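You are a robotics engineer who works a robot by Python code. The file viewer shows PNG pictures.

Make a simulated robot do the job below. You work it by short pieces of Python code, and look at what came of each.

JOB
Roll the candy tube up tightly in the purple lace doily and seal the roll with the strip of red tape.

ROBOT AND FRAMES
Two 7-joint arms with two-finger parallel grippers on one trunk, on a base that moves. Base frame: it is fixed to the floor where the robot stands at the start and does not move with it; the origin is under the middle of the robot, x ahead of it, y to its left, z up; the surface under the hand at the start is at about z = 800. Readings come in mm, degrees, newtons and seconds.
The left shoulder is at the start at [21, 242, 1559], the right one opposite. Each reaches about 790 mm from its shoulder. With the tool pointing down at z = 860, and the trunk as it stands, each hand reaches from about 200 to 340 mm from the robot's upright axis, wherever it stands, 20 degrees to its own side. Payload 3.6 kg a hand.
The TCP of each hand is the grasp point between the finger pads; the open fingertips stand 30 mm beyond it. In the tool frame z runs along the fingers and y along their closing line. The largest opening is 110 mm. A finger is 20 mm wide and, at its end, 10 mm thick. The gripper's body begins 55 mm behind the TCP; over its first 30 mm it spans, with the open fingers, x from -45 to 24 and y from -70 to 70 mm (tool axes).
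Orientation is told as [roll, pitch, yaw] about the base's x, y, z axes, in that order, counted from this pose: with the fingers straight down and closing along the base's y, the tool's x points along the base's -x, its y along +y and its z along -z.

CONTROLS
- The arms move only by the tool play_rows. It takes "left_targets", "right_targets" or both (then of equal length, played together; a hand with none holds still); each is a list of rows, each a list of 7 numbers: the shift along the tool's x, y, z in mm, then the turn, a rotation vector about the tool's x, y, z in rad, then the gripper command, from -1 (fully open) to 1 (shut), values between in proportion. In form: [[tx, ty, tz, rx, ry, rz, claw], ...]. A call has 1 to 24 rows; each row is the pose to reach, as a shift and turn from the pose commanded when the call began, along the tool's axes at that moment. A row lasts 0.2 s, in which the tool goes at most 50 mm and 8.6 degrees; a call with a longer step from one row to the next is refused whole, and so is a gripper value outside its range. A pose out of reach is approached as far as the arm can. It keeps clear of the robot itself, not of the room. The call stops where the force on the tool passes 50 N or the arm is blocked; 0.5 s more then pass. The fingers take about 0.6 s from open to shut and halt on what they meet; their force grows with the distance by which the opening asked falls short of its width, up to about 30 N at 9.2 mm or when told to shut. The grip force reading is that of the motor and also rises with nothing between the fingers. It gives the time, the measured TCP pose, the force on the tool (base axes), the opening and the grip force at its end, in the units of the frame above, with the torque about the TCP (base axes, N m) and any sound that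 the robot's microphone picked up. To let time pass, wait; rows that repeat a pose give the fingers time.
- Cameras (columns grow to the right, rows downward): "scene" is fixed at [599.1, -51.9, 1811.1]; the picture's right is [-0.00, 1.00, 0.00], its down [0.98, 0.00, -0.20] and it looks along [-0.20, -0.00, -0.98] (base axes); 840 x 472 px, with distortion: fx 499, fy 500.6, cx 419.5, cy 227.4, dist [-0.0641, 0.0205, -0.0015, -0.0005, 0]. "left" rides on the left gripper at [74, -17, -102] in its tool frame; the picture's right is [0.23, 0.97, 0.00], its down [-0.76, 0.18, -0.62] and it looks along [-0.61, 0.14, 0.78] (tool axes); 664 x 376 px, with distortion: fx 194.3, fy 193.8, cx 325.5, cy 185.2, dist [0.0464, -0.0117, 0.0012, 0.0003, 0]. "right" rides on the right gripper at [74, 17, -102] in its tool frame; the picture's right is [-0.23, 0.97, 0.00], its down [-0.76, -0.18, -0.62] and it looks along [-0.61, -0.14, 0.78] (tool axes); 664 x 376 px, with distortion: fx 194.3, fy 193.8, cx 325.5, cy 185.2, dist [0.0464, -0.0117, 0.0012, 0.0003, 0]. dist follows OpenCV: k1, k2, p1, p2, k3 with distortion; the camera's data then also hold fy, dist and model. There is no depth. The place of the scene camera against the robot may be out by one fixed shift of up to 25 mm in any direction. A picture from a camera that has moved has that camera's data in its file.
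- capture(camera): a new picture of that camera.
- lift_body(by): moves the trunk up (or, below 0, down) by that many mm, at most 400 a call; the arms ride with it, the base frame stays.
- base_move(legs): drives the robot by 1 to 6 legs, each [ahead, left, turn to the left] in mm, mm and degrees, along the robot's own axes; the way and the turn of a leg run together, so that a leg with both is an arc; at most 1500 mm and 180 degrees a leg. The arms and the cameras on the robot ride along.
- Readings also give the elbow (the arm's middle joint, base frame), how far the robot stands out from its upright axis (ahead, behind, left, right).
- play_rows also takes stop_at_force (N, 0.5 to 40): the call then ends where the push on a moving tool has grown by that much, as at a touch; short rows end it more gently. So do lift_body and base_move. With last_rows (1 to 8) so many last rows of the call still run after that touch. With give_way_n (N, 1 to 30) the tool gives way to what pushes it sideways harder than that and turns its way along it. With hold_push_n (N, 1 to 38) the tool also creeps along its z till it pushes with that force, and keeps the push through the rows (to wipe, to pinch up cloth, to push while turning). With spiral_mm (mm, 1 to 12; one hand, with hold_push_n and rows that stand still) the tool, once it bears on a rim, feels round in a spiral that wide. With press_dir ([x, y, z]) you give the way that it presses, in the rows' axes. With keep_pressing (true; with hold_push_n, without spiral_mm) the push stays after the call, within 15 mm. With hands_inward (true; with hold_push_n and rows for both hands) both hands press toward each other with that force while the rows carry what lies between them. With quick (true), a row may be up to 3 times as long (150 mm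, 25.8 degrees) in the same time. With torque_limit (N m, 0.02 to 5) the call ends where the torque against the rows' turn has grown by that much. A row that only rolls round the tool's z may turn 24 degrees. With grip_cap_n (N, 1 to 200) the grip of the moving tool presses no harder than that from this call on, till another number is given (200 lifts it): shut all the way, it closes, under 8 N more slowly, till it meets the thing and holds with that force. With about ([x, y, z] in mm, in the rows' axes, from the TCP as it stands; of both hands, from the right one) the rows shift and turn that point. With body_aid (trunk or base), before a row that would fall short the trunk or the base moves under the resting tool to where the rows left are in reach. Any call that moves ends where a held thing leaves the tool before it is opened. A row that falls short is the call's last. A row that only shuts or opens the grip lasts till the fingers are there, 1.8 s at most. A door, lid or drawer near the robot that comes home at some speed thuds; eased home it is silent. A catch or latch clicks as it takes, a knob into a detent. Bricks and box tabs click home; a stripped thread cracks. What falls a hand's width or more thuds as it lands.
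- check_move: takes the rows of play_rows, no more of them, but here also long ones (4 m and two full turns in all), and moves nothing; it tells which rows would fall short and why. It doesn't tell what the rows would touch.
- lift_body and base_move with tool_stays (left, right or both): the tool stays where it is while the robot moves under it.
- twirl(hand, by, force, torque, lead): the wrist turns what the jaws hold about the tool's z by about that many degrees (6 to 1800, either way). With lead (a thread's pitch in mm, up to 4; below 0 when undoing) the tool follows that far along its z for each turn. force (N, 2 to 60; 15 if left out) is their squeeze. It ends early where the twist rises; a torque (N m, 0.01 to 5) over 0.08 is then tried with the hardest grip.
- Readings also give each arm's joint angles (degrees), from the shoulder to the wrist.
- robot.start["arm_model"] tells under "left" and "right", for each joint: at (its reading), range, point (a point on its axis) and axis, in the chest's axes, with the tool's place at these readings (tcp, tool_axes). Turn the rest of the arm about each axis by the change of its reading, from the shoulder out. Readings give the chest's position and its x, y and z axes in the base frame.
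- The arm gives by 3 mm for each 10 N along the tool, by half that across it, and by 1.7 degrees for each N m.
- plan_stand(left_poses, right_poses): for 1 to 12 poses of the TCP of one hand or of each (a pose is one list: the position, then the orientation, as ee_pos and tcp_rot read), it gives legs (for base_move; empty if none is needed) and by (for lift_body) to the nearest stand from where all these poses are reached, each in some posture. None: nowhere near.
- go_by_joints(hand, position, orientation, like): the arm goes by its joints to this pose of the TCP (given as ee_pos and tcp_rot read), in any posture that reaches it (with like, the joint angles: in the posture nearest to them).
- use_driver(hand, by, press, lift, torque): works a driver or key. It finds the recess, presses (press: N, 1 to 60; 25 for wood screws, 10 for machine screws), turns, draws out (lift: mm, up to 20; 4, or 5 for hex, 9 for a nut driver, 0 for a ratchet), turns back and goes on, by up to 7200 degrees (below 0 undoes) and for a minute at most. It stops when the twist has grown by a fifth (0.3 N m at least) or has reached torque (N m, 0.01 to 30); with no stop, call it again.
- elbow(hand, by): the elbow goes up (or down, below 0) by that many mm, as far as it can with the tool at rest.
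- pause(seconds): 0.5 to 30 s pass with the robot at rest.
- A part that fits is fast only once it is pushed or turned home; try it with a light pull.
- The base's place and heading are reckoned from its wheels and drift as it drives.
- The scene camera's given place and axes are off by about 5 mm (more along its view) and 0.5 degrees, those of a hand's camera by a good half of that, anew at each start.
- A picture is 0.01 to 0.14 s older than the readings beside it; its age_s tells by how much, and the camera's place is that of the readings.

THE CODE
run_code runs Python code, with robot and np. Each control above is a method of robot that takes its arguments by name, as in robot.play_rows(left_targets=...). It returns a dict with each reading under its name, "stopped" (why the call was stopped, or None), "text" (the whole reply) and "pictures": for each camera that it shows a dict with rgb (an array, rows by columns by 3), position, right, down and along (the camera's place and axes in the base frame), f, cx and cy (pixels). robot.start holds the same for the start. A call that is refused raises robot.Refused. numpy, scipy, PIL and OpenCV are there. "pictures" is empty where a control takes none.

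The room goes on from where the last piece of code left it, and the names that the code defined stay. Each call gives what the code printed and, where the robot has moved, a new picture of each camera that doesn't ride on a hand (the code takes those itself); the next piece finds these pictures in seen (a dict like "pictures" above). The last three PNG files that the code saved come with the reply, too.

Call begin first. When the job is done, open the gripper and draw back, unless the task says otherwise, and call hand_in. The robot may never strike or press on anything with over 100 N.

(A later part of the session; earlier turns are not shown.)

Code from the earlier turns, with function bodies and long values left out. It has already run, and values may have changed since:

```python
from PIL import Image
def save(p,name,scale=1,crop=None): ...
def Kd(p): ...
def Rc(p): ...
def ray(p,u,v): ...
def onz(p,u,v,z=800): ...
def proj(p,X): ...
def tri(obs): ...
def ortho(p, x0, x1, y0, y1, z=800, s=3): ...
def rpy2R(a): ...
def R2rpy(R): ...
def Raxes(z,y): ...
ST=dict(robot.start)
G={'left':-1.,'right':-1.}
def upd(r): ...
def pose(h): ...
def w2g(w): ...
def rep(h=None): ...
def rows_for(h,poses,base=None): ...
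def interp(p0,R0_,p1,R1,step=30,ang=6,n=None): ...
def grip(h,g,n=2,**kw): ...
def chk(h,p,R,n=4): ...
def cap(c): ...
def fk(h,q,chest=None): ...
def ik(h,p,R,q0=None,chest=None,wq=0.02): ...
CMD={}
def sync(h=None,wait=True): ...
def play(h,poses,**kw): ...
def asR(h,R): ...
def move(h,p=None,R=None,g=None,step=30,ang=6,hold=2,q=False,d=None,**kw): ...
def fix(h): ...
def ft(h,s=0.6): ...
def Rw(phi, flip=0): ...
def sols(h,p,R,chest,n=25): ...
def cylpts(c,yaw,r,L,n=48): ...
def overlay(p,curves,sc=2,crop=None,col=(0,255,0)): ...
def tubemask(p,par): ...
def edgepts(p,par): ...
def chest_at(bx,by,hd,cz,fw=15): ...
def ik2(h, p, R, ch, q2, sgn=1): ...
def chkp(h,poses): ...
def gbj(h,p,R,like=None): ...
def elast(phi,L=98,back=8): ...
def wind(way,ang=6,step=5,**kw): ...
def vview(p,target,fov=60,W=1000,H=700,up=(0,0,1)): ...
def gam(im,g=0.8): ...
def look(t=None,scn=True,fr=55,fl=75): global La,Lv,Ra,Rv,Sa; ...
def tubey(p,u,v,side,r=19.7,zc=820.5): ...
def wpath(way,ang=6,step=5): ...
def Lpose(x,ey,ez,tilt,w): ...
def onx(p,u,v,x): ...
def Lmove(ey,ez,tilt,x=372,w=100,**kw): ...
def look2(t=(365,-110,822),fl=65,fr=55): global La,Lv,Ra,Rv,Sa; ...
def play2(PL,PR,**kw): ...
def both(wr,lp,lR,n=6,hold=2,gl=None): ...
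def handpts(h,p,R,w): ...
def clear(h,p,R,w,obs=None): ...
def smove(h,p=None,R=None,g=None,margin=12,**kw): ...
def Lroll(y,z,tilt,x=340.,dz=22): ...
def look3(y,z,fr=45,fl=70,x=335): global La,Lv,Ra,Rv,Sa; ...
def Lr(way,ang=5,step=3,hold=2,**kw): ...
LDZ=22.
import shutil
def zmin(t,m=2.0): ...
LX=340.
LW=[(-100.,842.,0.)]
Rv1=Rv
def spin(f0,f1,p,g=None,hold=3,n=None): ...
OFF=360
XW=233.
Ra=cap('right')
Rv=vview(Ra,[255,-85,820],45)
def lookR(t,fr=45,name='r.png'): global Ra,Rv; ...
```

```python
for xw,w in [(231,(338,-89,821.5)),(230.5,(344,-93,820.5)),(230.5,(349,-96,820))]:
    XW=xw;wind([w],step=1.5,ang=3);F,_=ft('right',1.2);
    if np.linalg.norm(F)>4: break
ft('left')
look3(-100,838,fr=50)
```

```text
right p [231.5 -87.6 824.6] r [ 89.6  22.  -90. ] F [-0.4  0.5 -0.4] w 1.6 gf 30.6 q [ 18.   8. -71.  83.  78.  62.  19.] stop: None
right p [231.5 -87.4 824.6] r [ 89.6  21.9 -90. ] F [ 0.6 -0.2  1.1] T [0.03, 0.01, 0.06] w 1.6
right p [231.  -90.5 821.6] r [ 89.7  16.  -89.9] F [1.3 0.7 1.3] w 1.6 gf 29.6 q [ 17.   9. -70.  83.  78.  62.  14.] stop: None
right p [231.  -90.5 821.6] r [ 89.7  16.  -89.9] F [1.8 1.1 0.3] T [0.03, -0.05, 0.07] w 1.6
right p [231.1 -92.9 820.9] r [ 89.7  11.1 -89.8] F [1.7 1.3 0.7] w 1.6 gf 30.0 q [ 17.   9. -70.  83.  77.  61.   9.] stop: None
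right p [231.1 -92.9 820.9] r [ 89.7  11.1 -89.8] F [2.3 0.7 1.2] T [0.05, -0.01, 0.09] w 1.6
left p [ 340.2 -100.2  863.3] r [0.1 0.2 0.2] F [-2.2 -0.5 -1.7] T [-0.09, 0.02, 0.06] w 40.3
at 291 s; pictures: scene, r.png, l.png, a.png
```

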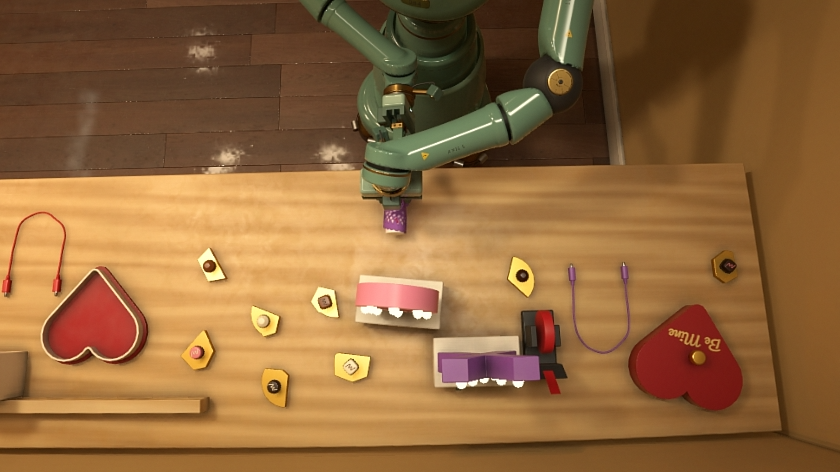

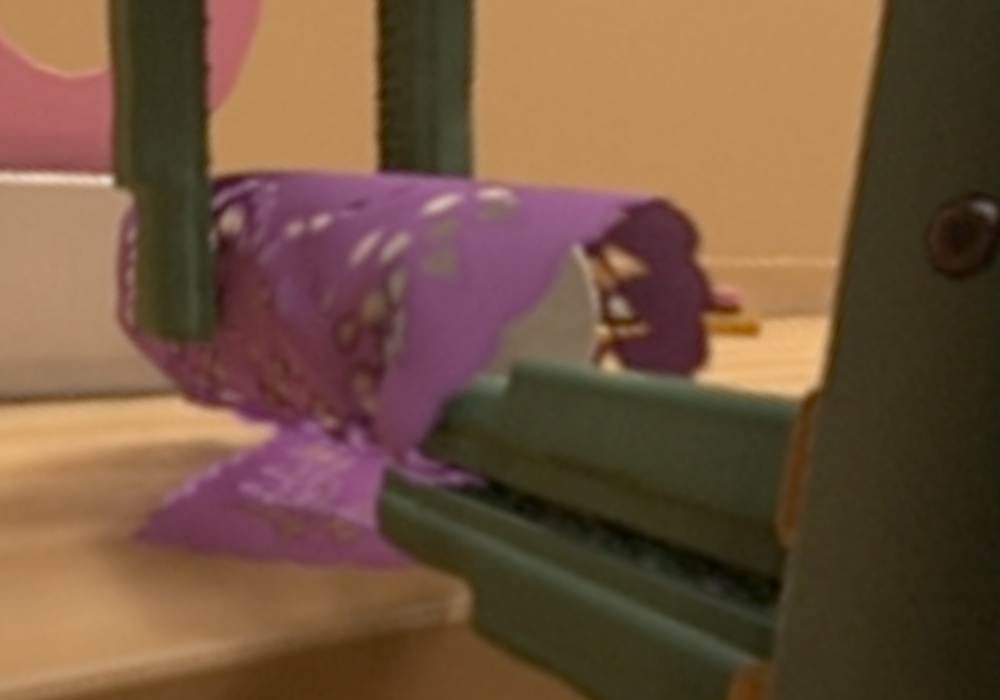

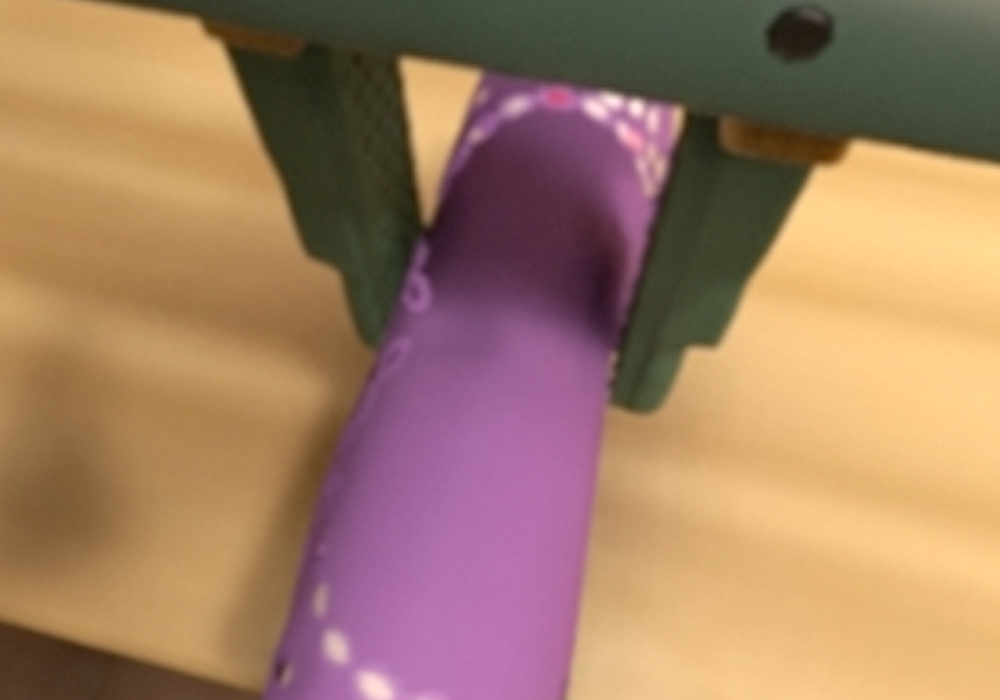

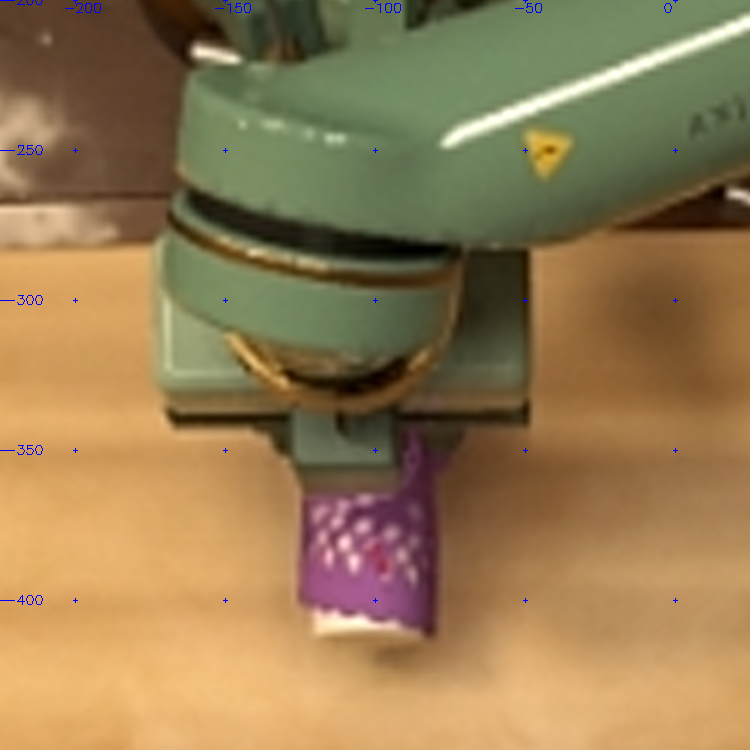

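```python
XW=231.5
REL=np.array([4.5,-21.5]);PH0=349.
def Rrel(y,z,t):
    c,s=np.cos(np.radians(t)),np.sin(np.radians(t))
    return np.array([XW,y+REL[0]*c+REL[1]*s,z-REL[0]*s+REL[1]*c]),Rw(PH0+t-OFF)
def B2(way,ang=4,step=2.5,hold=2,check=False,**kw):
    PL=[];PR=[]
    for (y0,z0,t0),(y1,z1,t1) in zip([LW[-1]]+way[:-1],way):
        n=max(1,int(np.ceil(max(abs(t1-t0)/ang,np.hypot(y1-y0,z1-z0)/step))))
        for i in range(1,n+1):
            t=i/n;a=(y0+(y1-y0)*t,z0+(z1-z0)*t,t0+(t1-t0)*t)
            PL.append(Lroll(*a,LX,LDZ)+(G['left'],));PR.append(Rrel(*a)+(G['right'],))
    if check:
        k=max(1,len(PL)//12);a=PL[k-1::k]+PL[-1:];b=PR[k-1::k]+PR[-1:]
        print(robot.check_move(left_targets=rows_for('left',a,CMD['left']),right_targets=rows_for('right',b,CMD['right']))['text']);return
    r=play2(PL+[PL[-1]]*hold,PR+[PR[-1]]*hold,**kw);LW.extend(way)
    P,T=pose('left');print('axis',P+LDZ*T[:,2],'rot',np.array(ST['left_tcp_rot']),'F',np.array(ST['left_force']),'w',ST['left_grip_width']);rep('right');return r
B2([(-70,842,-24),(-100,822,-24)],check=True)
B2([(-65,842,-28),(-95,822,-28)],check=True)
```

```text
every row is in reach
every row is in reach
at 291 s; pictures: scene
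```

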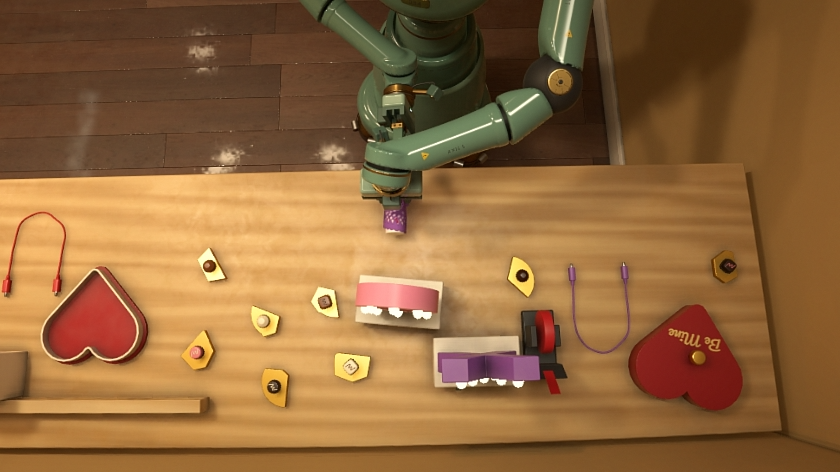

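```python
B2([(-85,849,-10),(-62,847,-24)],step=4)
B2([(-92,829,-24)],step=2)
look3(-92,826,fr=55)
```

```text
axis [340.6 -61.9 845.7] rot [24.3  0.2  0. ] F [-3.9 -0.6 -2.4] w 40.3
right p [231.8 -48.3 831.2] r [ 90.   35.  -89.9] F [3.6 0.3 1.9] w 1.6 gf 30.2 q [ 18.   2. -73.  79.  77.  66.  29.] stop: None
axis [341.1 -92.1 828.6] rot [24.2  0.2  0. ] F [-2.5 -0.4 -2. ] w 40.3
right p [231.4 -77.4 815.1] r [ 90.   34.8 -89.8] F [1.5 0.7 1.5] w 1.6 gf 30.6 q [ 19.   6. -73.  78.  76.  65.  34.] stop: None
at 298 s; pictures: scene, r.png, l.png, a.png
```

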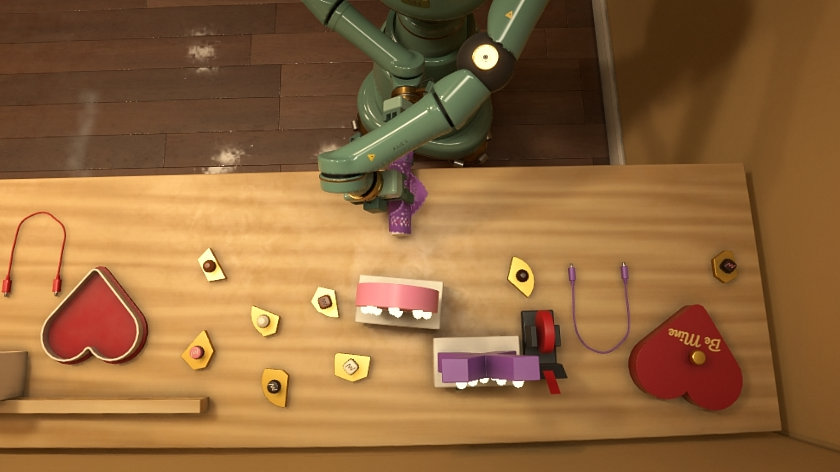

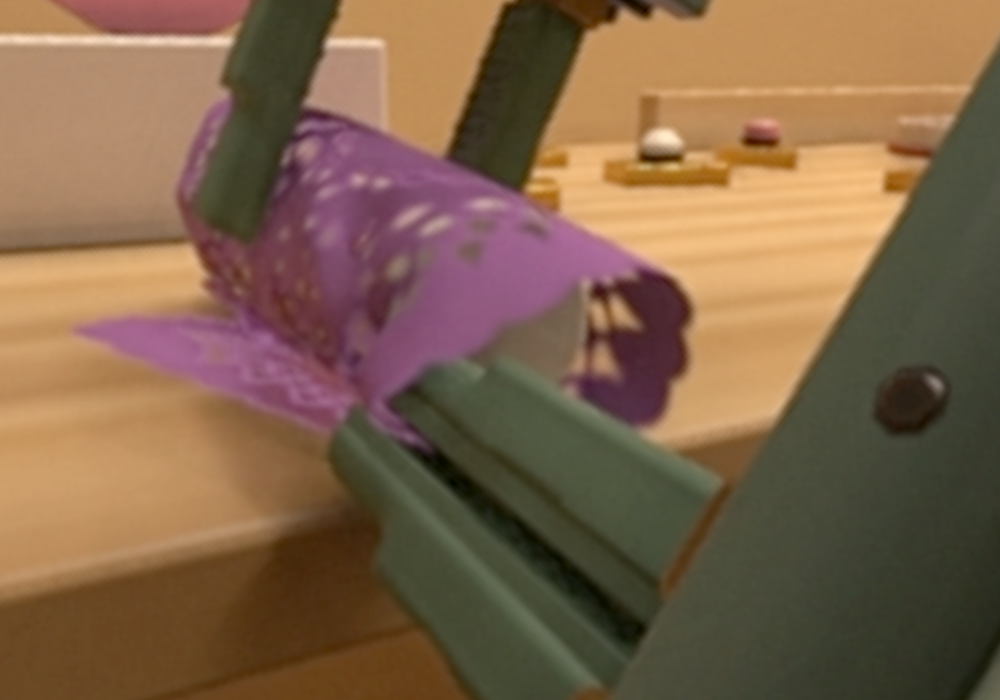

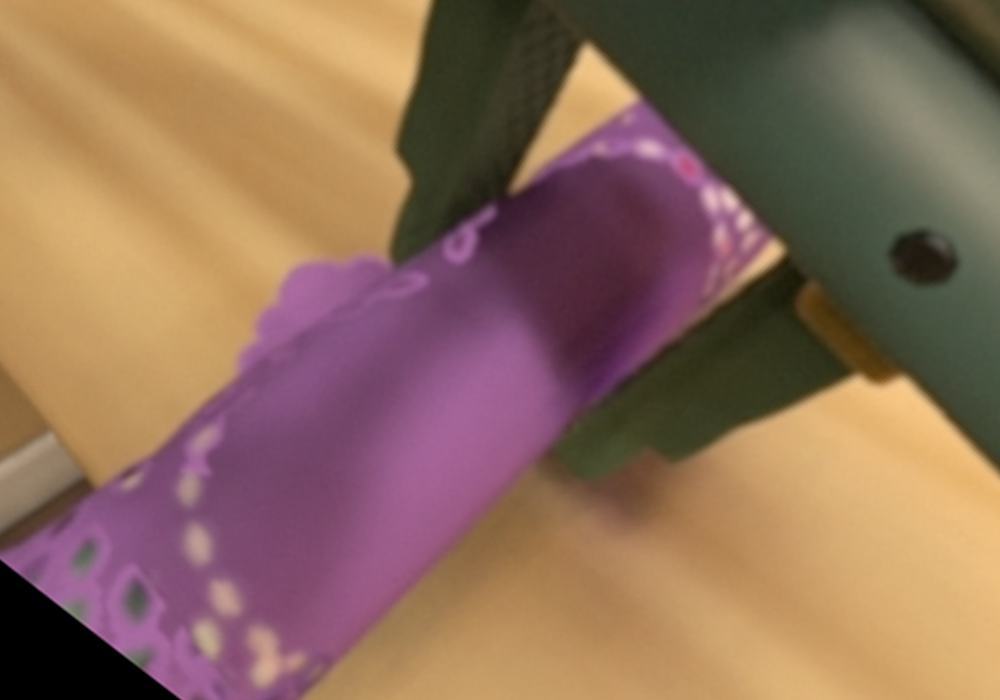

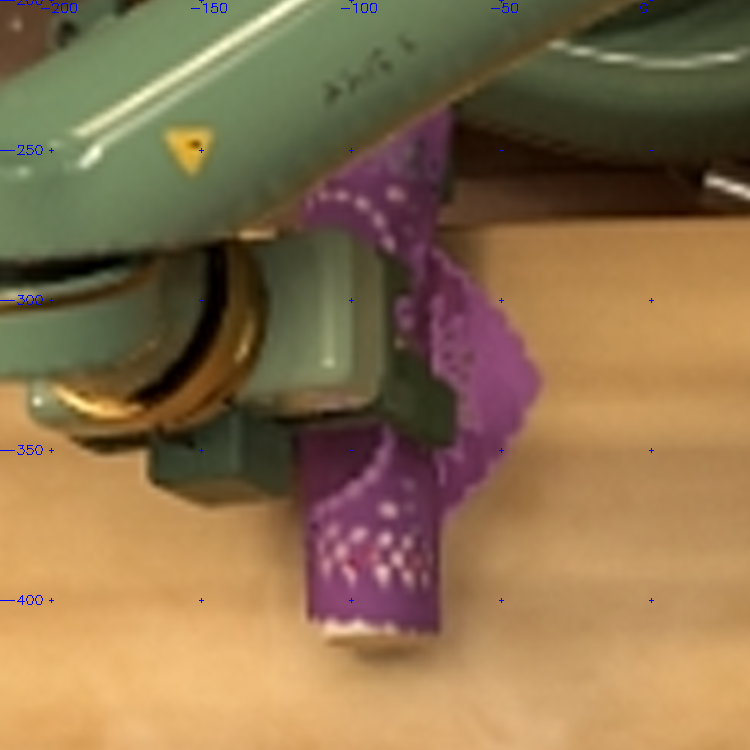

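```python
B2([(-100,824,-24)],step=1.5)
B2([(-103,822,-23)],step=1)
ft('left');ft('right')
look3(-103,822,fr=55)
```

```text
axis [ 341.  -100.9  824.8] rot [24.  -0.1  0.4] F [-2.7  0.   1.7] w 40.3
right p [231.8 -83.5 808.7] r [ 90.   34.8 -89.8] F [3.  1.1 0.7] w 1.6 gf 29.9 q [ 19.   7. -73.  78.  76.  64.  36.] stop: None
axis [ 340.3 -104.5  823.4] rot [23.2 -0.4  0.2] F [-2.3  0.4  3.1] w 40.3
right p [231.9 -87.  806.7] r [ 90.2  34.3 -89.7] F [0.1 0.4 3.8] w 1.6 gf 30.1 q [ 19.   8. -73.  78.  75.  64.  36.] stop: None
left p [ 340.2 -113.2  843.5] r [23.3 -0.4  0.2] F [-3.   1.4  3.5] T [0.06, -0.02, 0.08] w 40.3
right p [231.7 -87.  807.2] r [ 89.8  33.7 -89.8] F [2.4 0.6 2.1] T [-0.02, -0.09, 0.06] w 1.6
at 302 s; pictures: scene, r.png, l.png, a.png
```

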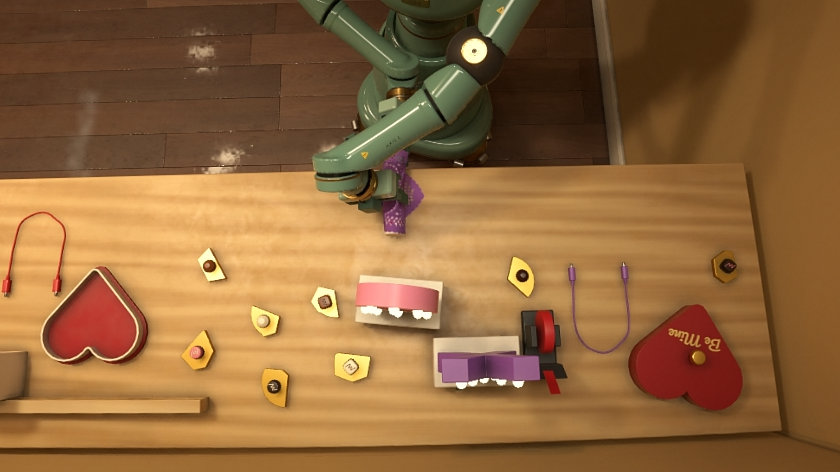

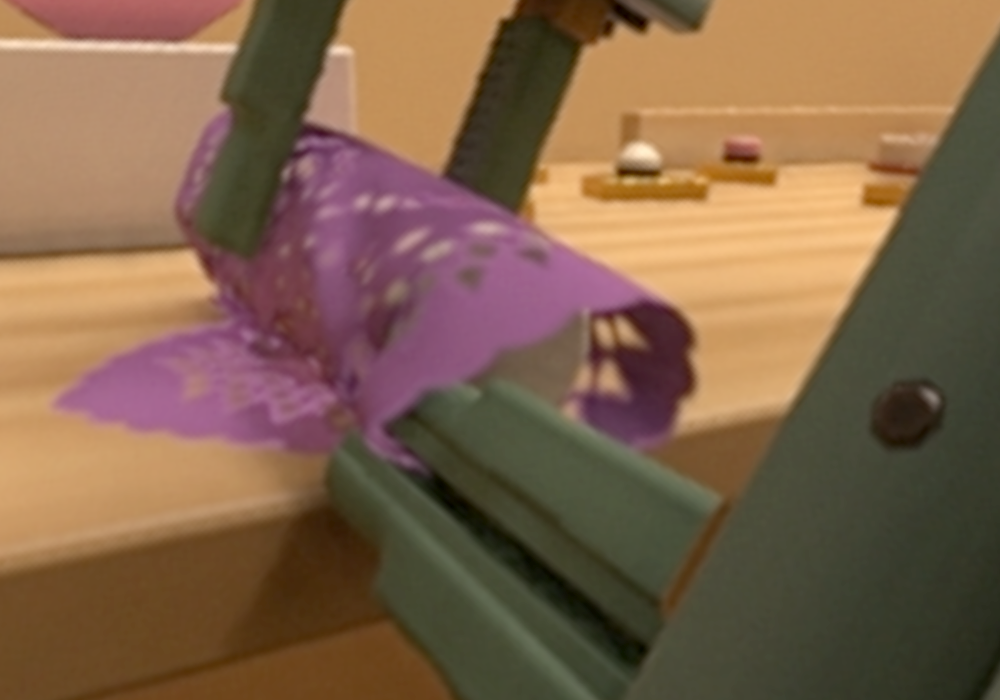

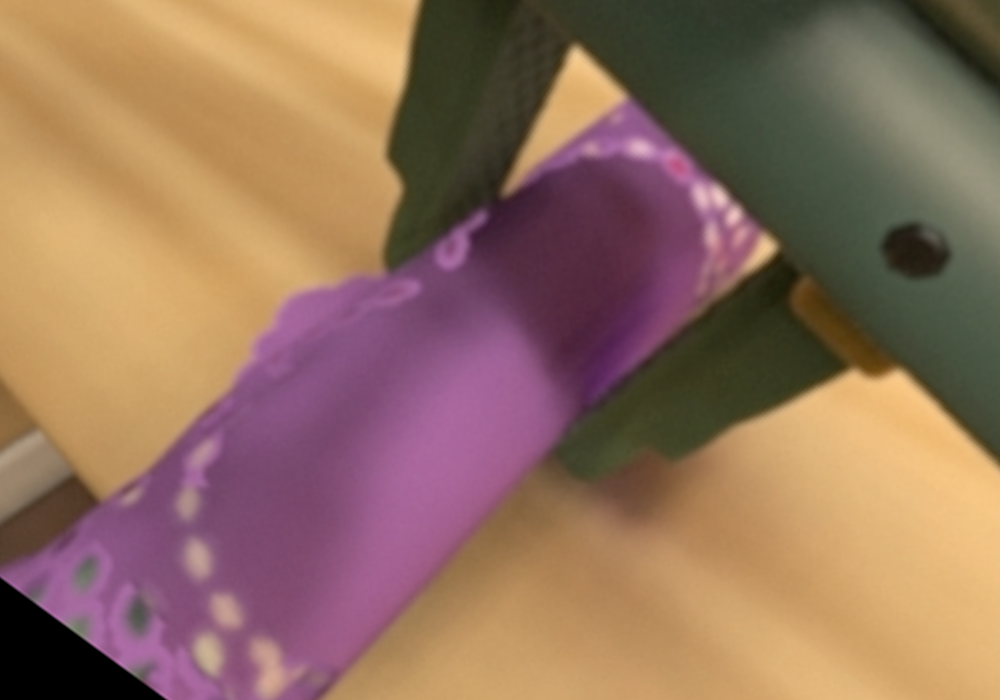

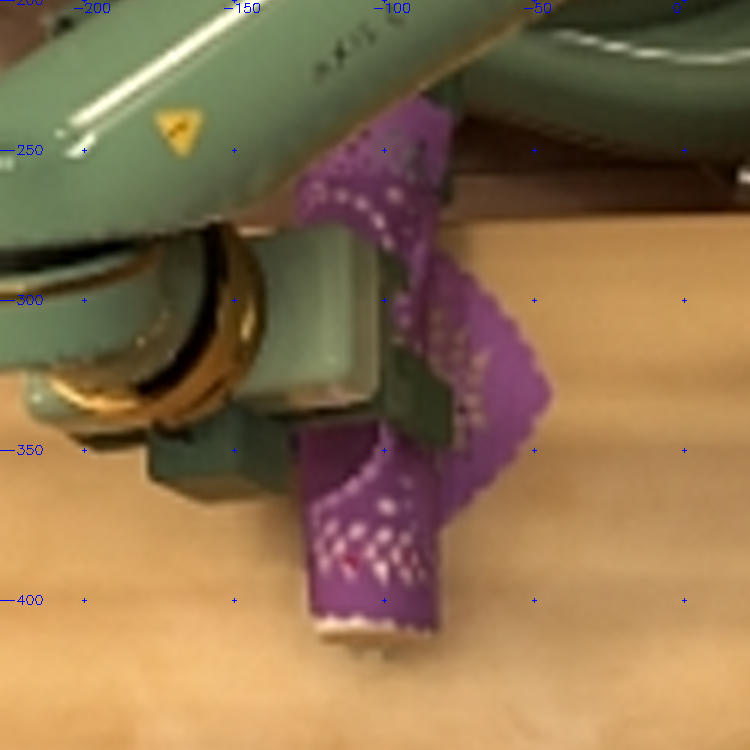

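```python
B2([(-94,822.3,0)],ang=3)
B2([(-84,822.6,27)],ang=3)
ft('left');ft('right')
look3(-84,822,fr=55)
```

```text
axis [339.8 -93.9 822.4] rot [ 0.1 -0.1  0.1] F [-0.6 -0.9  1.5] w 40.3
right p [232.2 -86.5 801.9] r [ 89.7  11.1 -89.7] F [-0.7  0.7  1. ] w 1.6 gf 30.4 q [ 18.   7. -72.  77.  75.  63.  14.] stop: None
axis [341.3 -84.  822.6] rot [-26.9   0.1   0.1] F [-1.   0.2 -2. ] w 40.3
right p [232.4 -86.6 801.5] r [ 89.9 -16.  -89.7] F [-0.2  0.8  0.1] w 1.5 gf 29.3 q [ 16.   6. -68.  76.  72.  60. -12.] stop: None
left p [341.4 -73.8 842.1] r [-26.9   0.1   0.1] F [-1.3 -2.  -0.9] T [-0.02, 0.06, 0.02] w 40.3
right p [232.5 -86.5 801.4] r [ 89.9 -16.  -89.8] F [1.  1.3 0.6] T [0.06, 0.01, 0.03] w 1.5
at 308 s; pictures: scene, r.png, l.png, a.png
```

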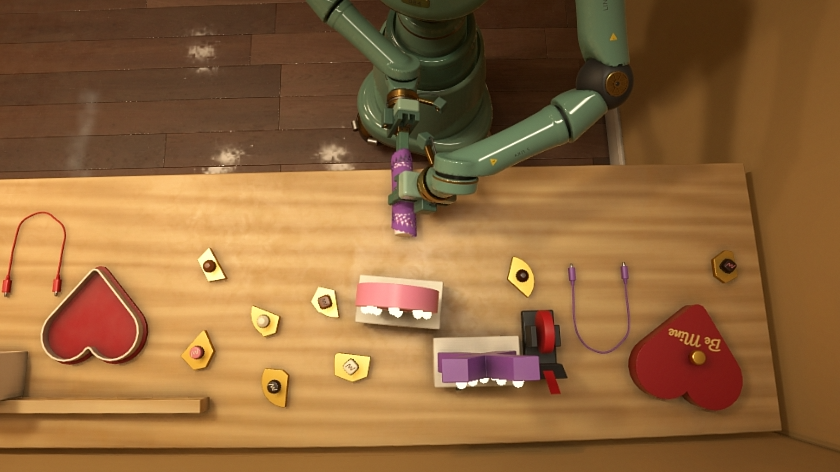

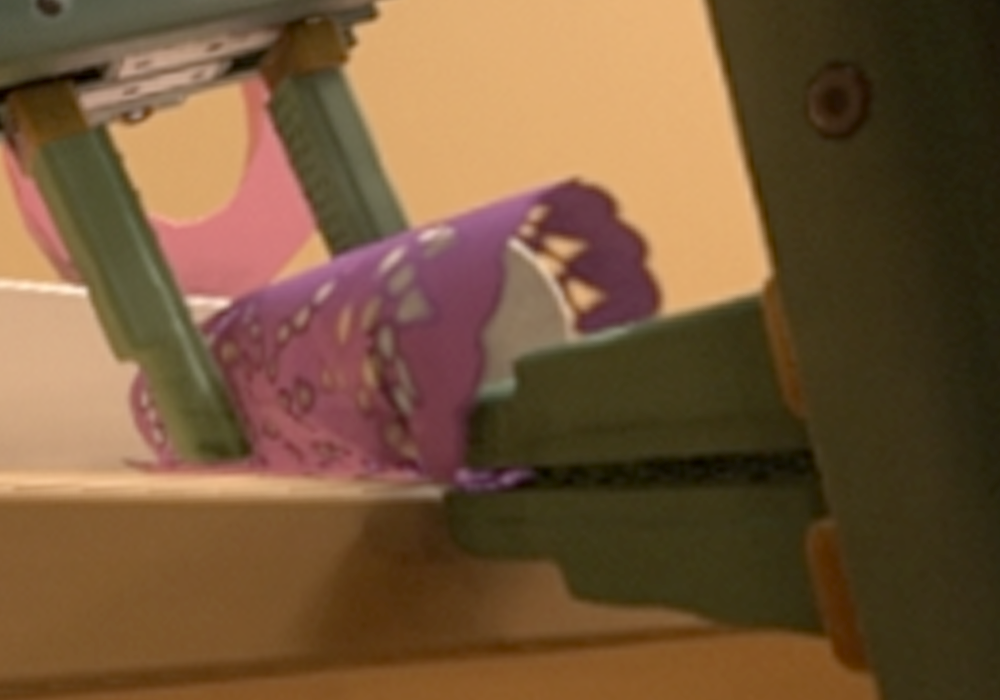

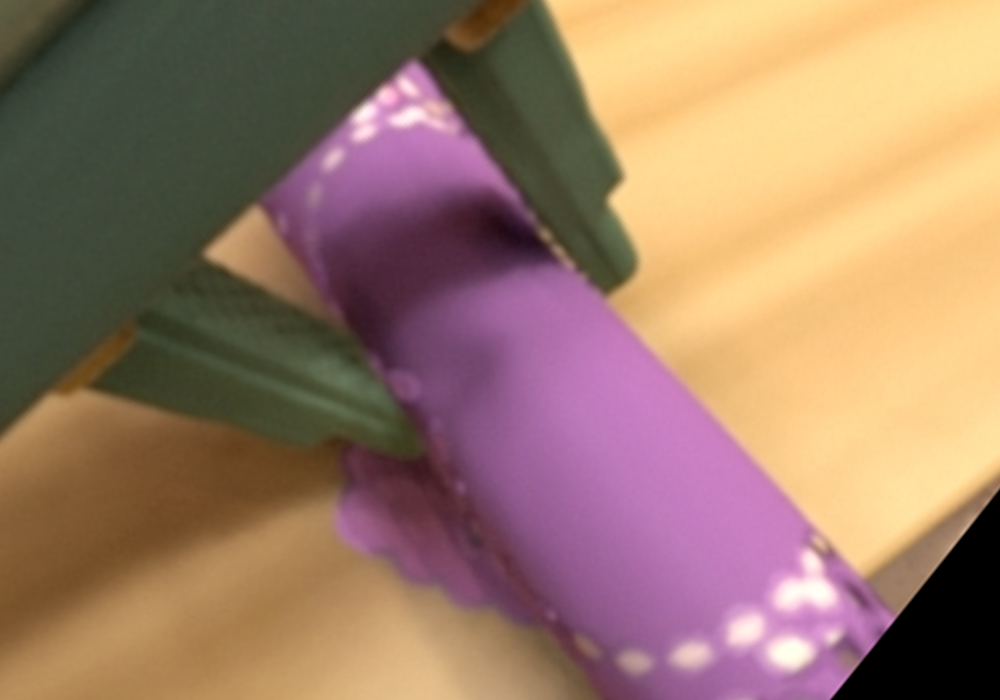

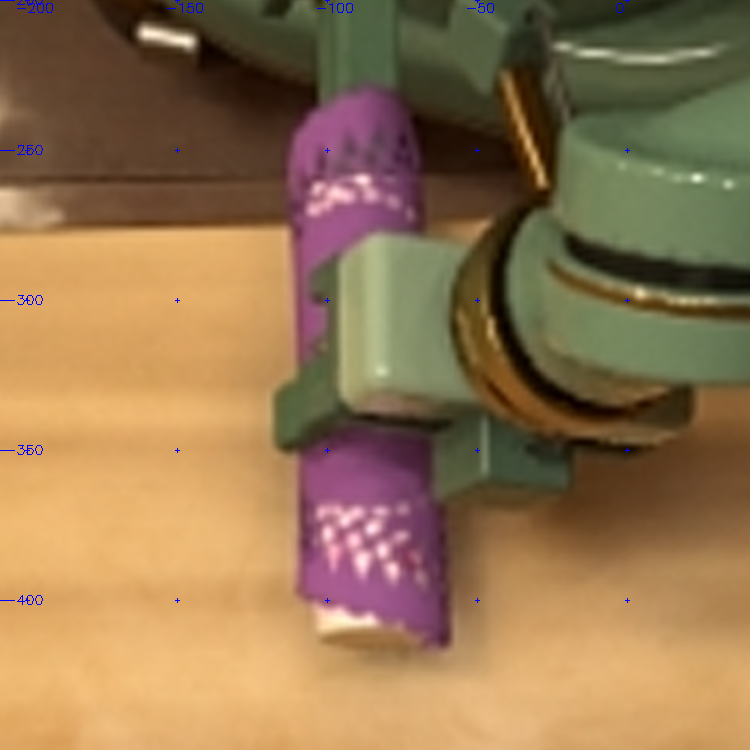

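```python
def regrip(t_new,dz=24.5,wopen=47):
    global LDZ,REL,PH0
    y,z,t=LW[-1]
    # keep the right hand's relation to the roll
    pr,_=Rrel(y,z,t);phi=PH0+t
    move('left',*Lroll(y,z+0.5,t,LX,LDZ),g=w2g(wopen-3),hold=2,q=True)
    LDZ=dz
    move('left',*Lroll(y,z+0.5,t,LX,LDZ),g=w2g(wopen),hold=2,q=True)
    LW.append((y,z+0.5,t));Lr([(y,z+0.5,t_new)],ang=6,hold=1);Lr([(y,z,t_new)],hold=2)
    grip('left',1,n=4)
    d=pr[1:]-[y,z];c,s=np.cos(np.radians(t_new)),np.sin(np.radians(t_new))
    REL=np.array([d[0]*c-d[1]*s,d[0]*s+d[1]*c]);PH0=phi-t_new
regrip(-25)
print(Rrel(*LW[-1])[0],CMD['right'][0])
ft('left');ft('right')
look3(-84,822,fr=55)
```

```text
axis [341.7 -84.1 824.5] rot [25.3 -0.3  0.1] F [-0.4 -0.6  0.5] w 46.8 None
axis [340.1 -83.1 821.8] rot [25.3 -0.4  0.1] F [ 0.1 -0.3  0.6] w 46.8 None
left p [340.3 -94.1 844.2] r [25.4  0.   0.2] F [-0.6 -0.2  2.3] w 41.0 gf 11.0 q [  77.   -8.  -95.   38.  107. -118.  104.] stop: None
[231.5 -89.8 801.4] [231.5 -89.8 801.4]
left p [340.3 -94.1 844.2] r [25.4  0.   0.2] F [0.5 0.3 1.4] T [0.05, 0.02, 0.06] w 41.0
right p [232.5 -87.8 800.9] r [ 89.7 -16.1 -89.8] F [0.5 0.  0.5] T [0.05, 0.03, 0.02] w 1.5
at 315 s; pictures: scene, r.png, l.png, a.png
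```

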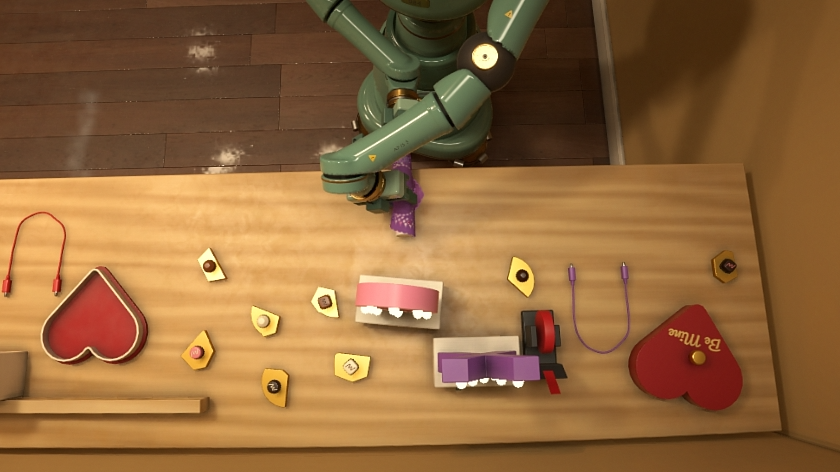

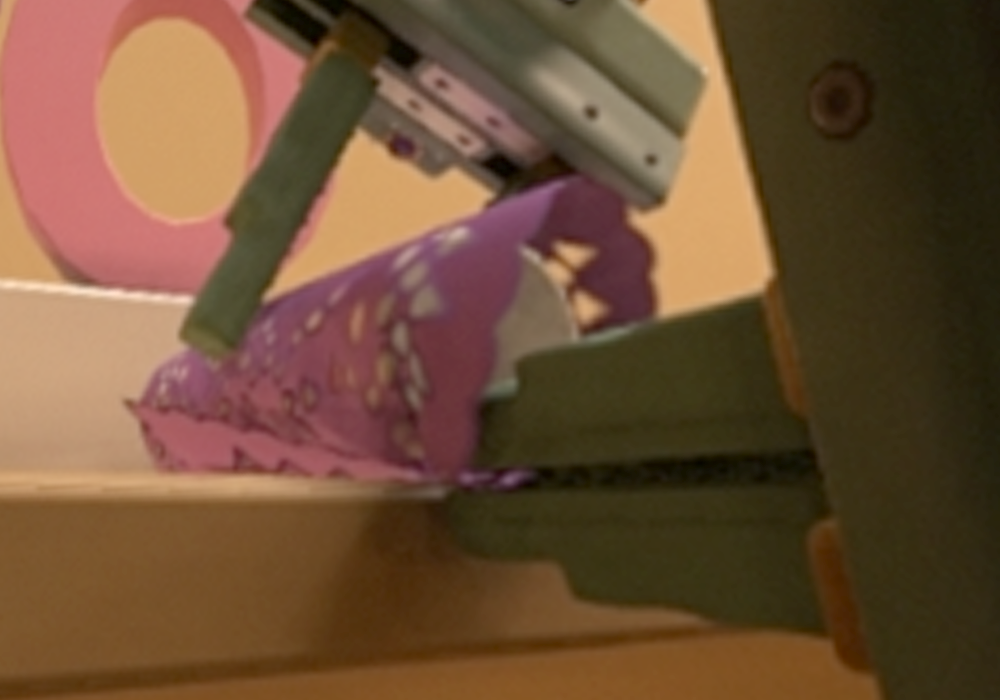

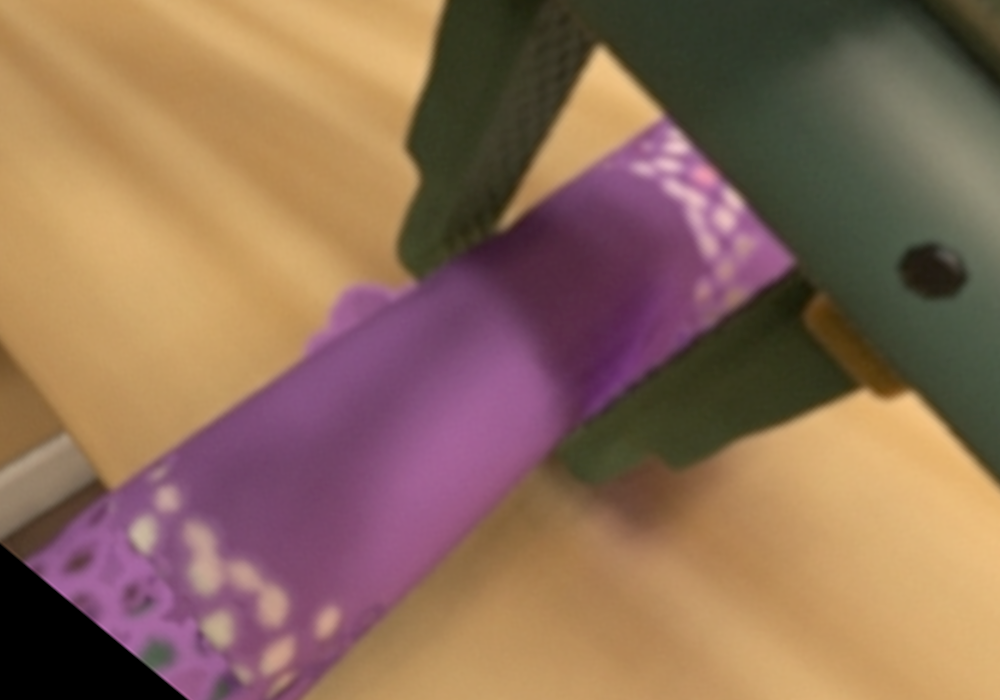

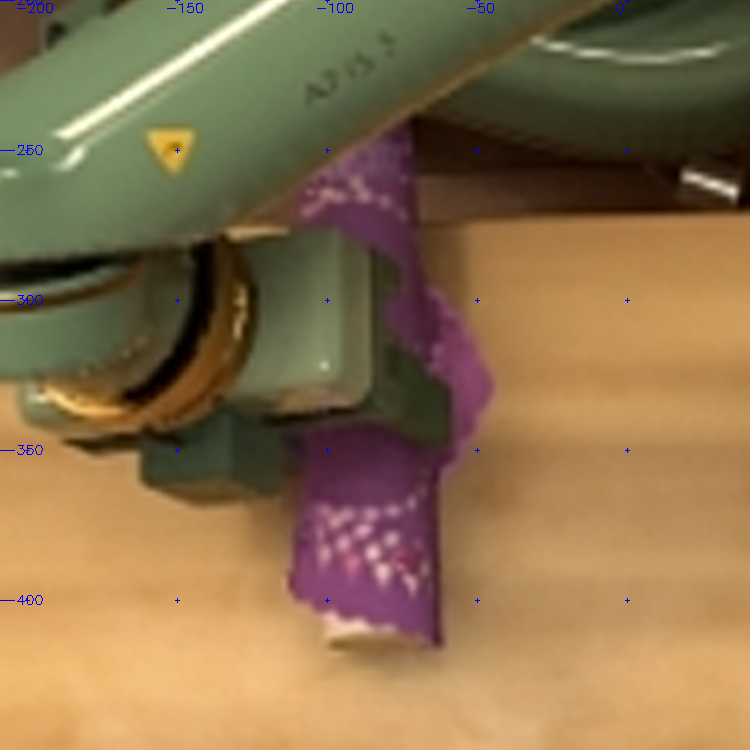

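```python
B2([(-74.4,821.5,0),(-64.2,821.8,26)],ang=3)
ft('left')
look3(-64,822,fr=55);shutil.copy('a.png','b.png')
regrip(-25)
ft('left');ft('right')
look3(-64,822,fr=55)
save(np.array(Image.open('b.png')),'l.png')
```

```text
axis [341.5 -64.7 821.2] rot [-25.8   0.    0. ] F [0.4 0.  0.6] w 40.5
right p [231.4 -83.4 814.6] r [ 89.2 -67.  -89.1] F [ 0.   0.  -0.9] w 1.5 gf 29.7 q [ 11.   4. -62.  80.  70.  54. -65.] stop: None
left p [341.4 -54.1 843.3] r [-25.7  -0.1   0. ] F [ 0.4 -0.3 -0.5] T [0.01, -0.01, 0.02] w 40.5
axis [340.1 -64.6 822.2] rot [25.3 -0.1  0.3] F [ 0.3 -0.4  1.1] w 47.1 None
axis [340.  -65.5 822.1] rot [25.2 -0.4  0.1] F [-0.2  0.2  0. ] w 47.1 None
left p [340.2 -76.1 844.8] r [25.3 -0.3  0.1] F [0.5 1.1 2.3] w 40.6 gf 10.9 q [  78.   -2.  -97.   47.  109. -118.  108.] stop: None
left p [340.2 -76.1 844.8] r [25.3 -0.3  0.1] F [-0.5  0.3  2.1] T [0.07, 0.03, 0.0] w 40.6
right p [231.3 -83.5 814.5] r [ 89.2 -67.  -89.1] F [ 0.5  0.  -0.3] T [0.02, 0.03, 0.03] w 1.5
at 327 s; pictures: scene, r.png, a.png, l.png
```

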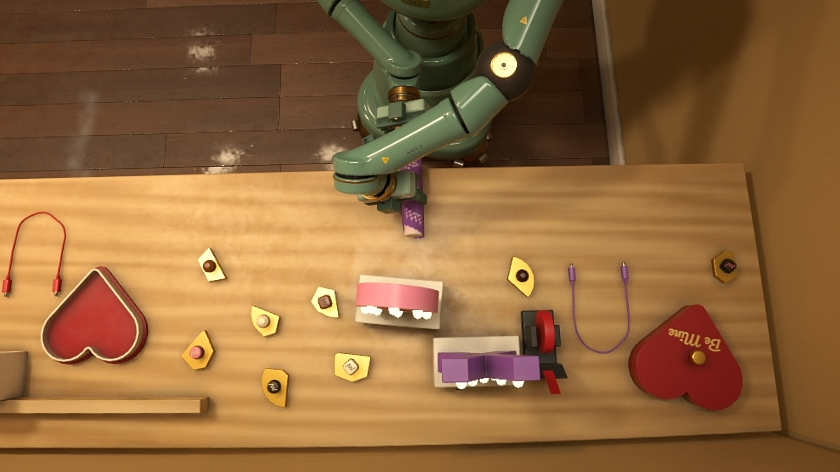

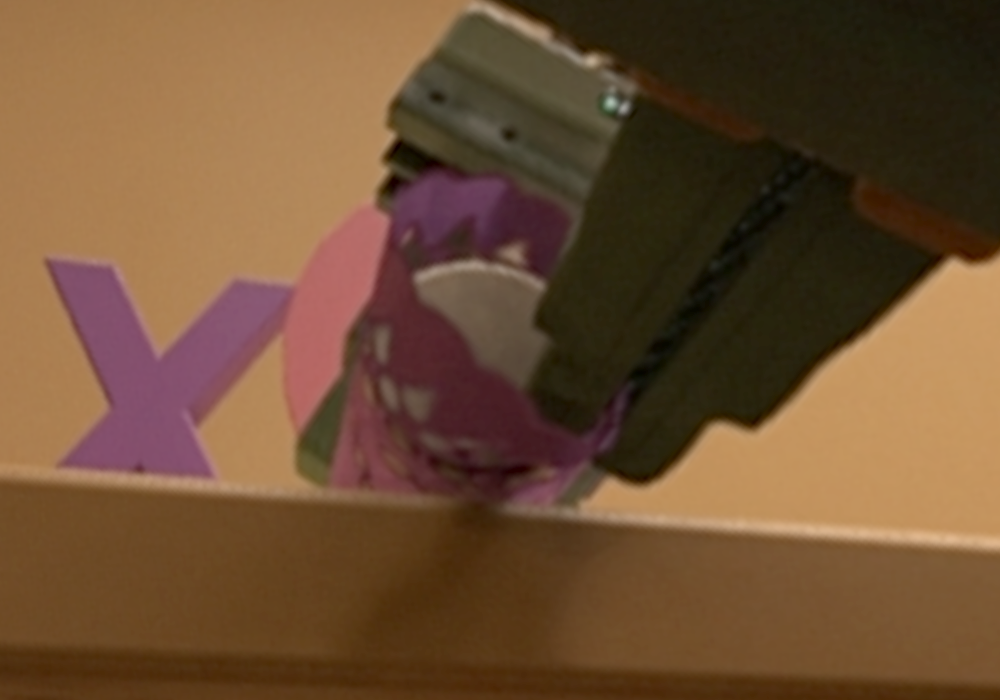

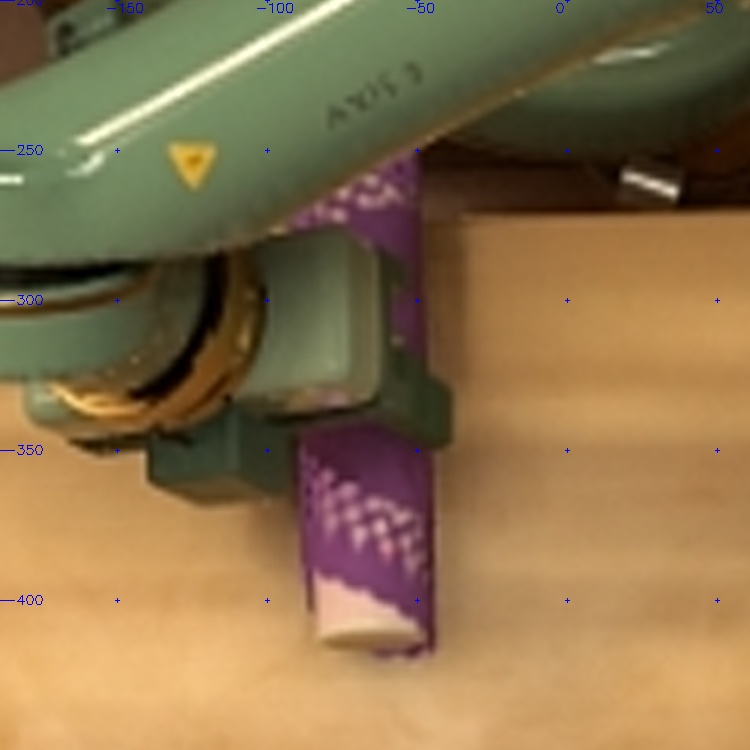

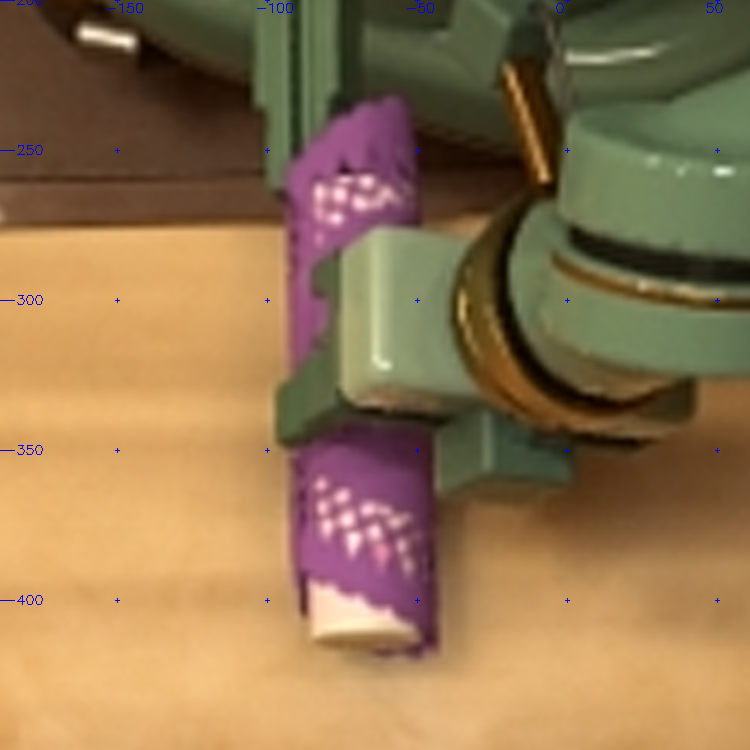

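```python
B2([(-51.5,821.5,9)],ang=3)
ft('left')
regrip(-25)
ft('left');ft('right')
look3(-52,822,fr=55)
```

```text
axis [341.2 -52.7 822.6] rot [-8.6  0.   0.2] F [-0.5  0.   1.4] w 40.9
right p [230.8 -70.7 827.2] r [-87.6 -79.1  87.7] F [ 1.3 -1.1 -1.4] w 1.5 gf 30.1 q [   7.    1.  -57.   82.   69.   49. -101.] stop: None
left p [341.3 -49.1 846.8] r [-8.6  0.   0.2] F [-1.1 -0.1  0.8] T [-0.02, 0.08, -0.02] w 40.9
axis [340.9 -52.6 821.9] rot [25.   0.2  0.3] F [-0.5  0.3 -0.5] w 46.8 None
axis [341.6 -51.1 821. ] rot [24.9  0.   0.1] F [ 0.1 -0.8 -0.5] w 46.8 None
left p [341.2 -61.5 843.5] r [25.3 -0.1  0.2] F [-0.8  0.6  1.8] w 41.1 gf 11.4 q [  78.    1.  -97.   51.  109. -118.  109.] stop: None
left p [341.2 -61.5 843.5] r [25.3 -0.1  0.2] F [-1.2 -0.7  2.2] T [-0.03, 0.06, -0.02] w 41.1
right p [230.7 -70.7 827.2] r [-88.  -79.2  88.1] F [ 0.8 -0.9 -0.5] T [0.05, -0.01, 0.0] w 1.5
at 338 s; pictures: scene, r.png, l.png, a.png
```

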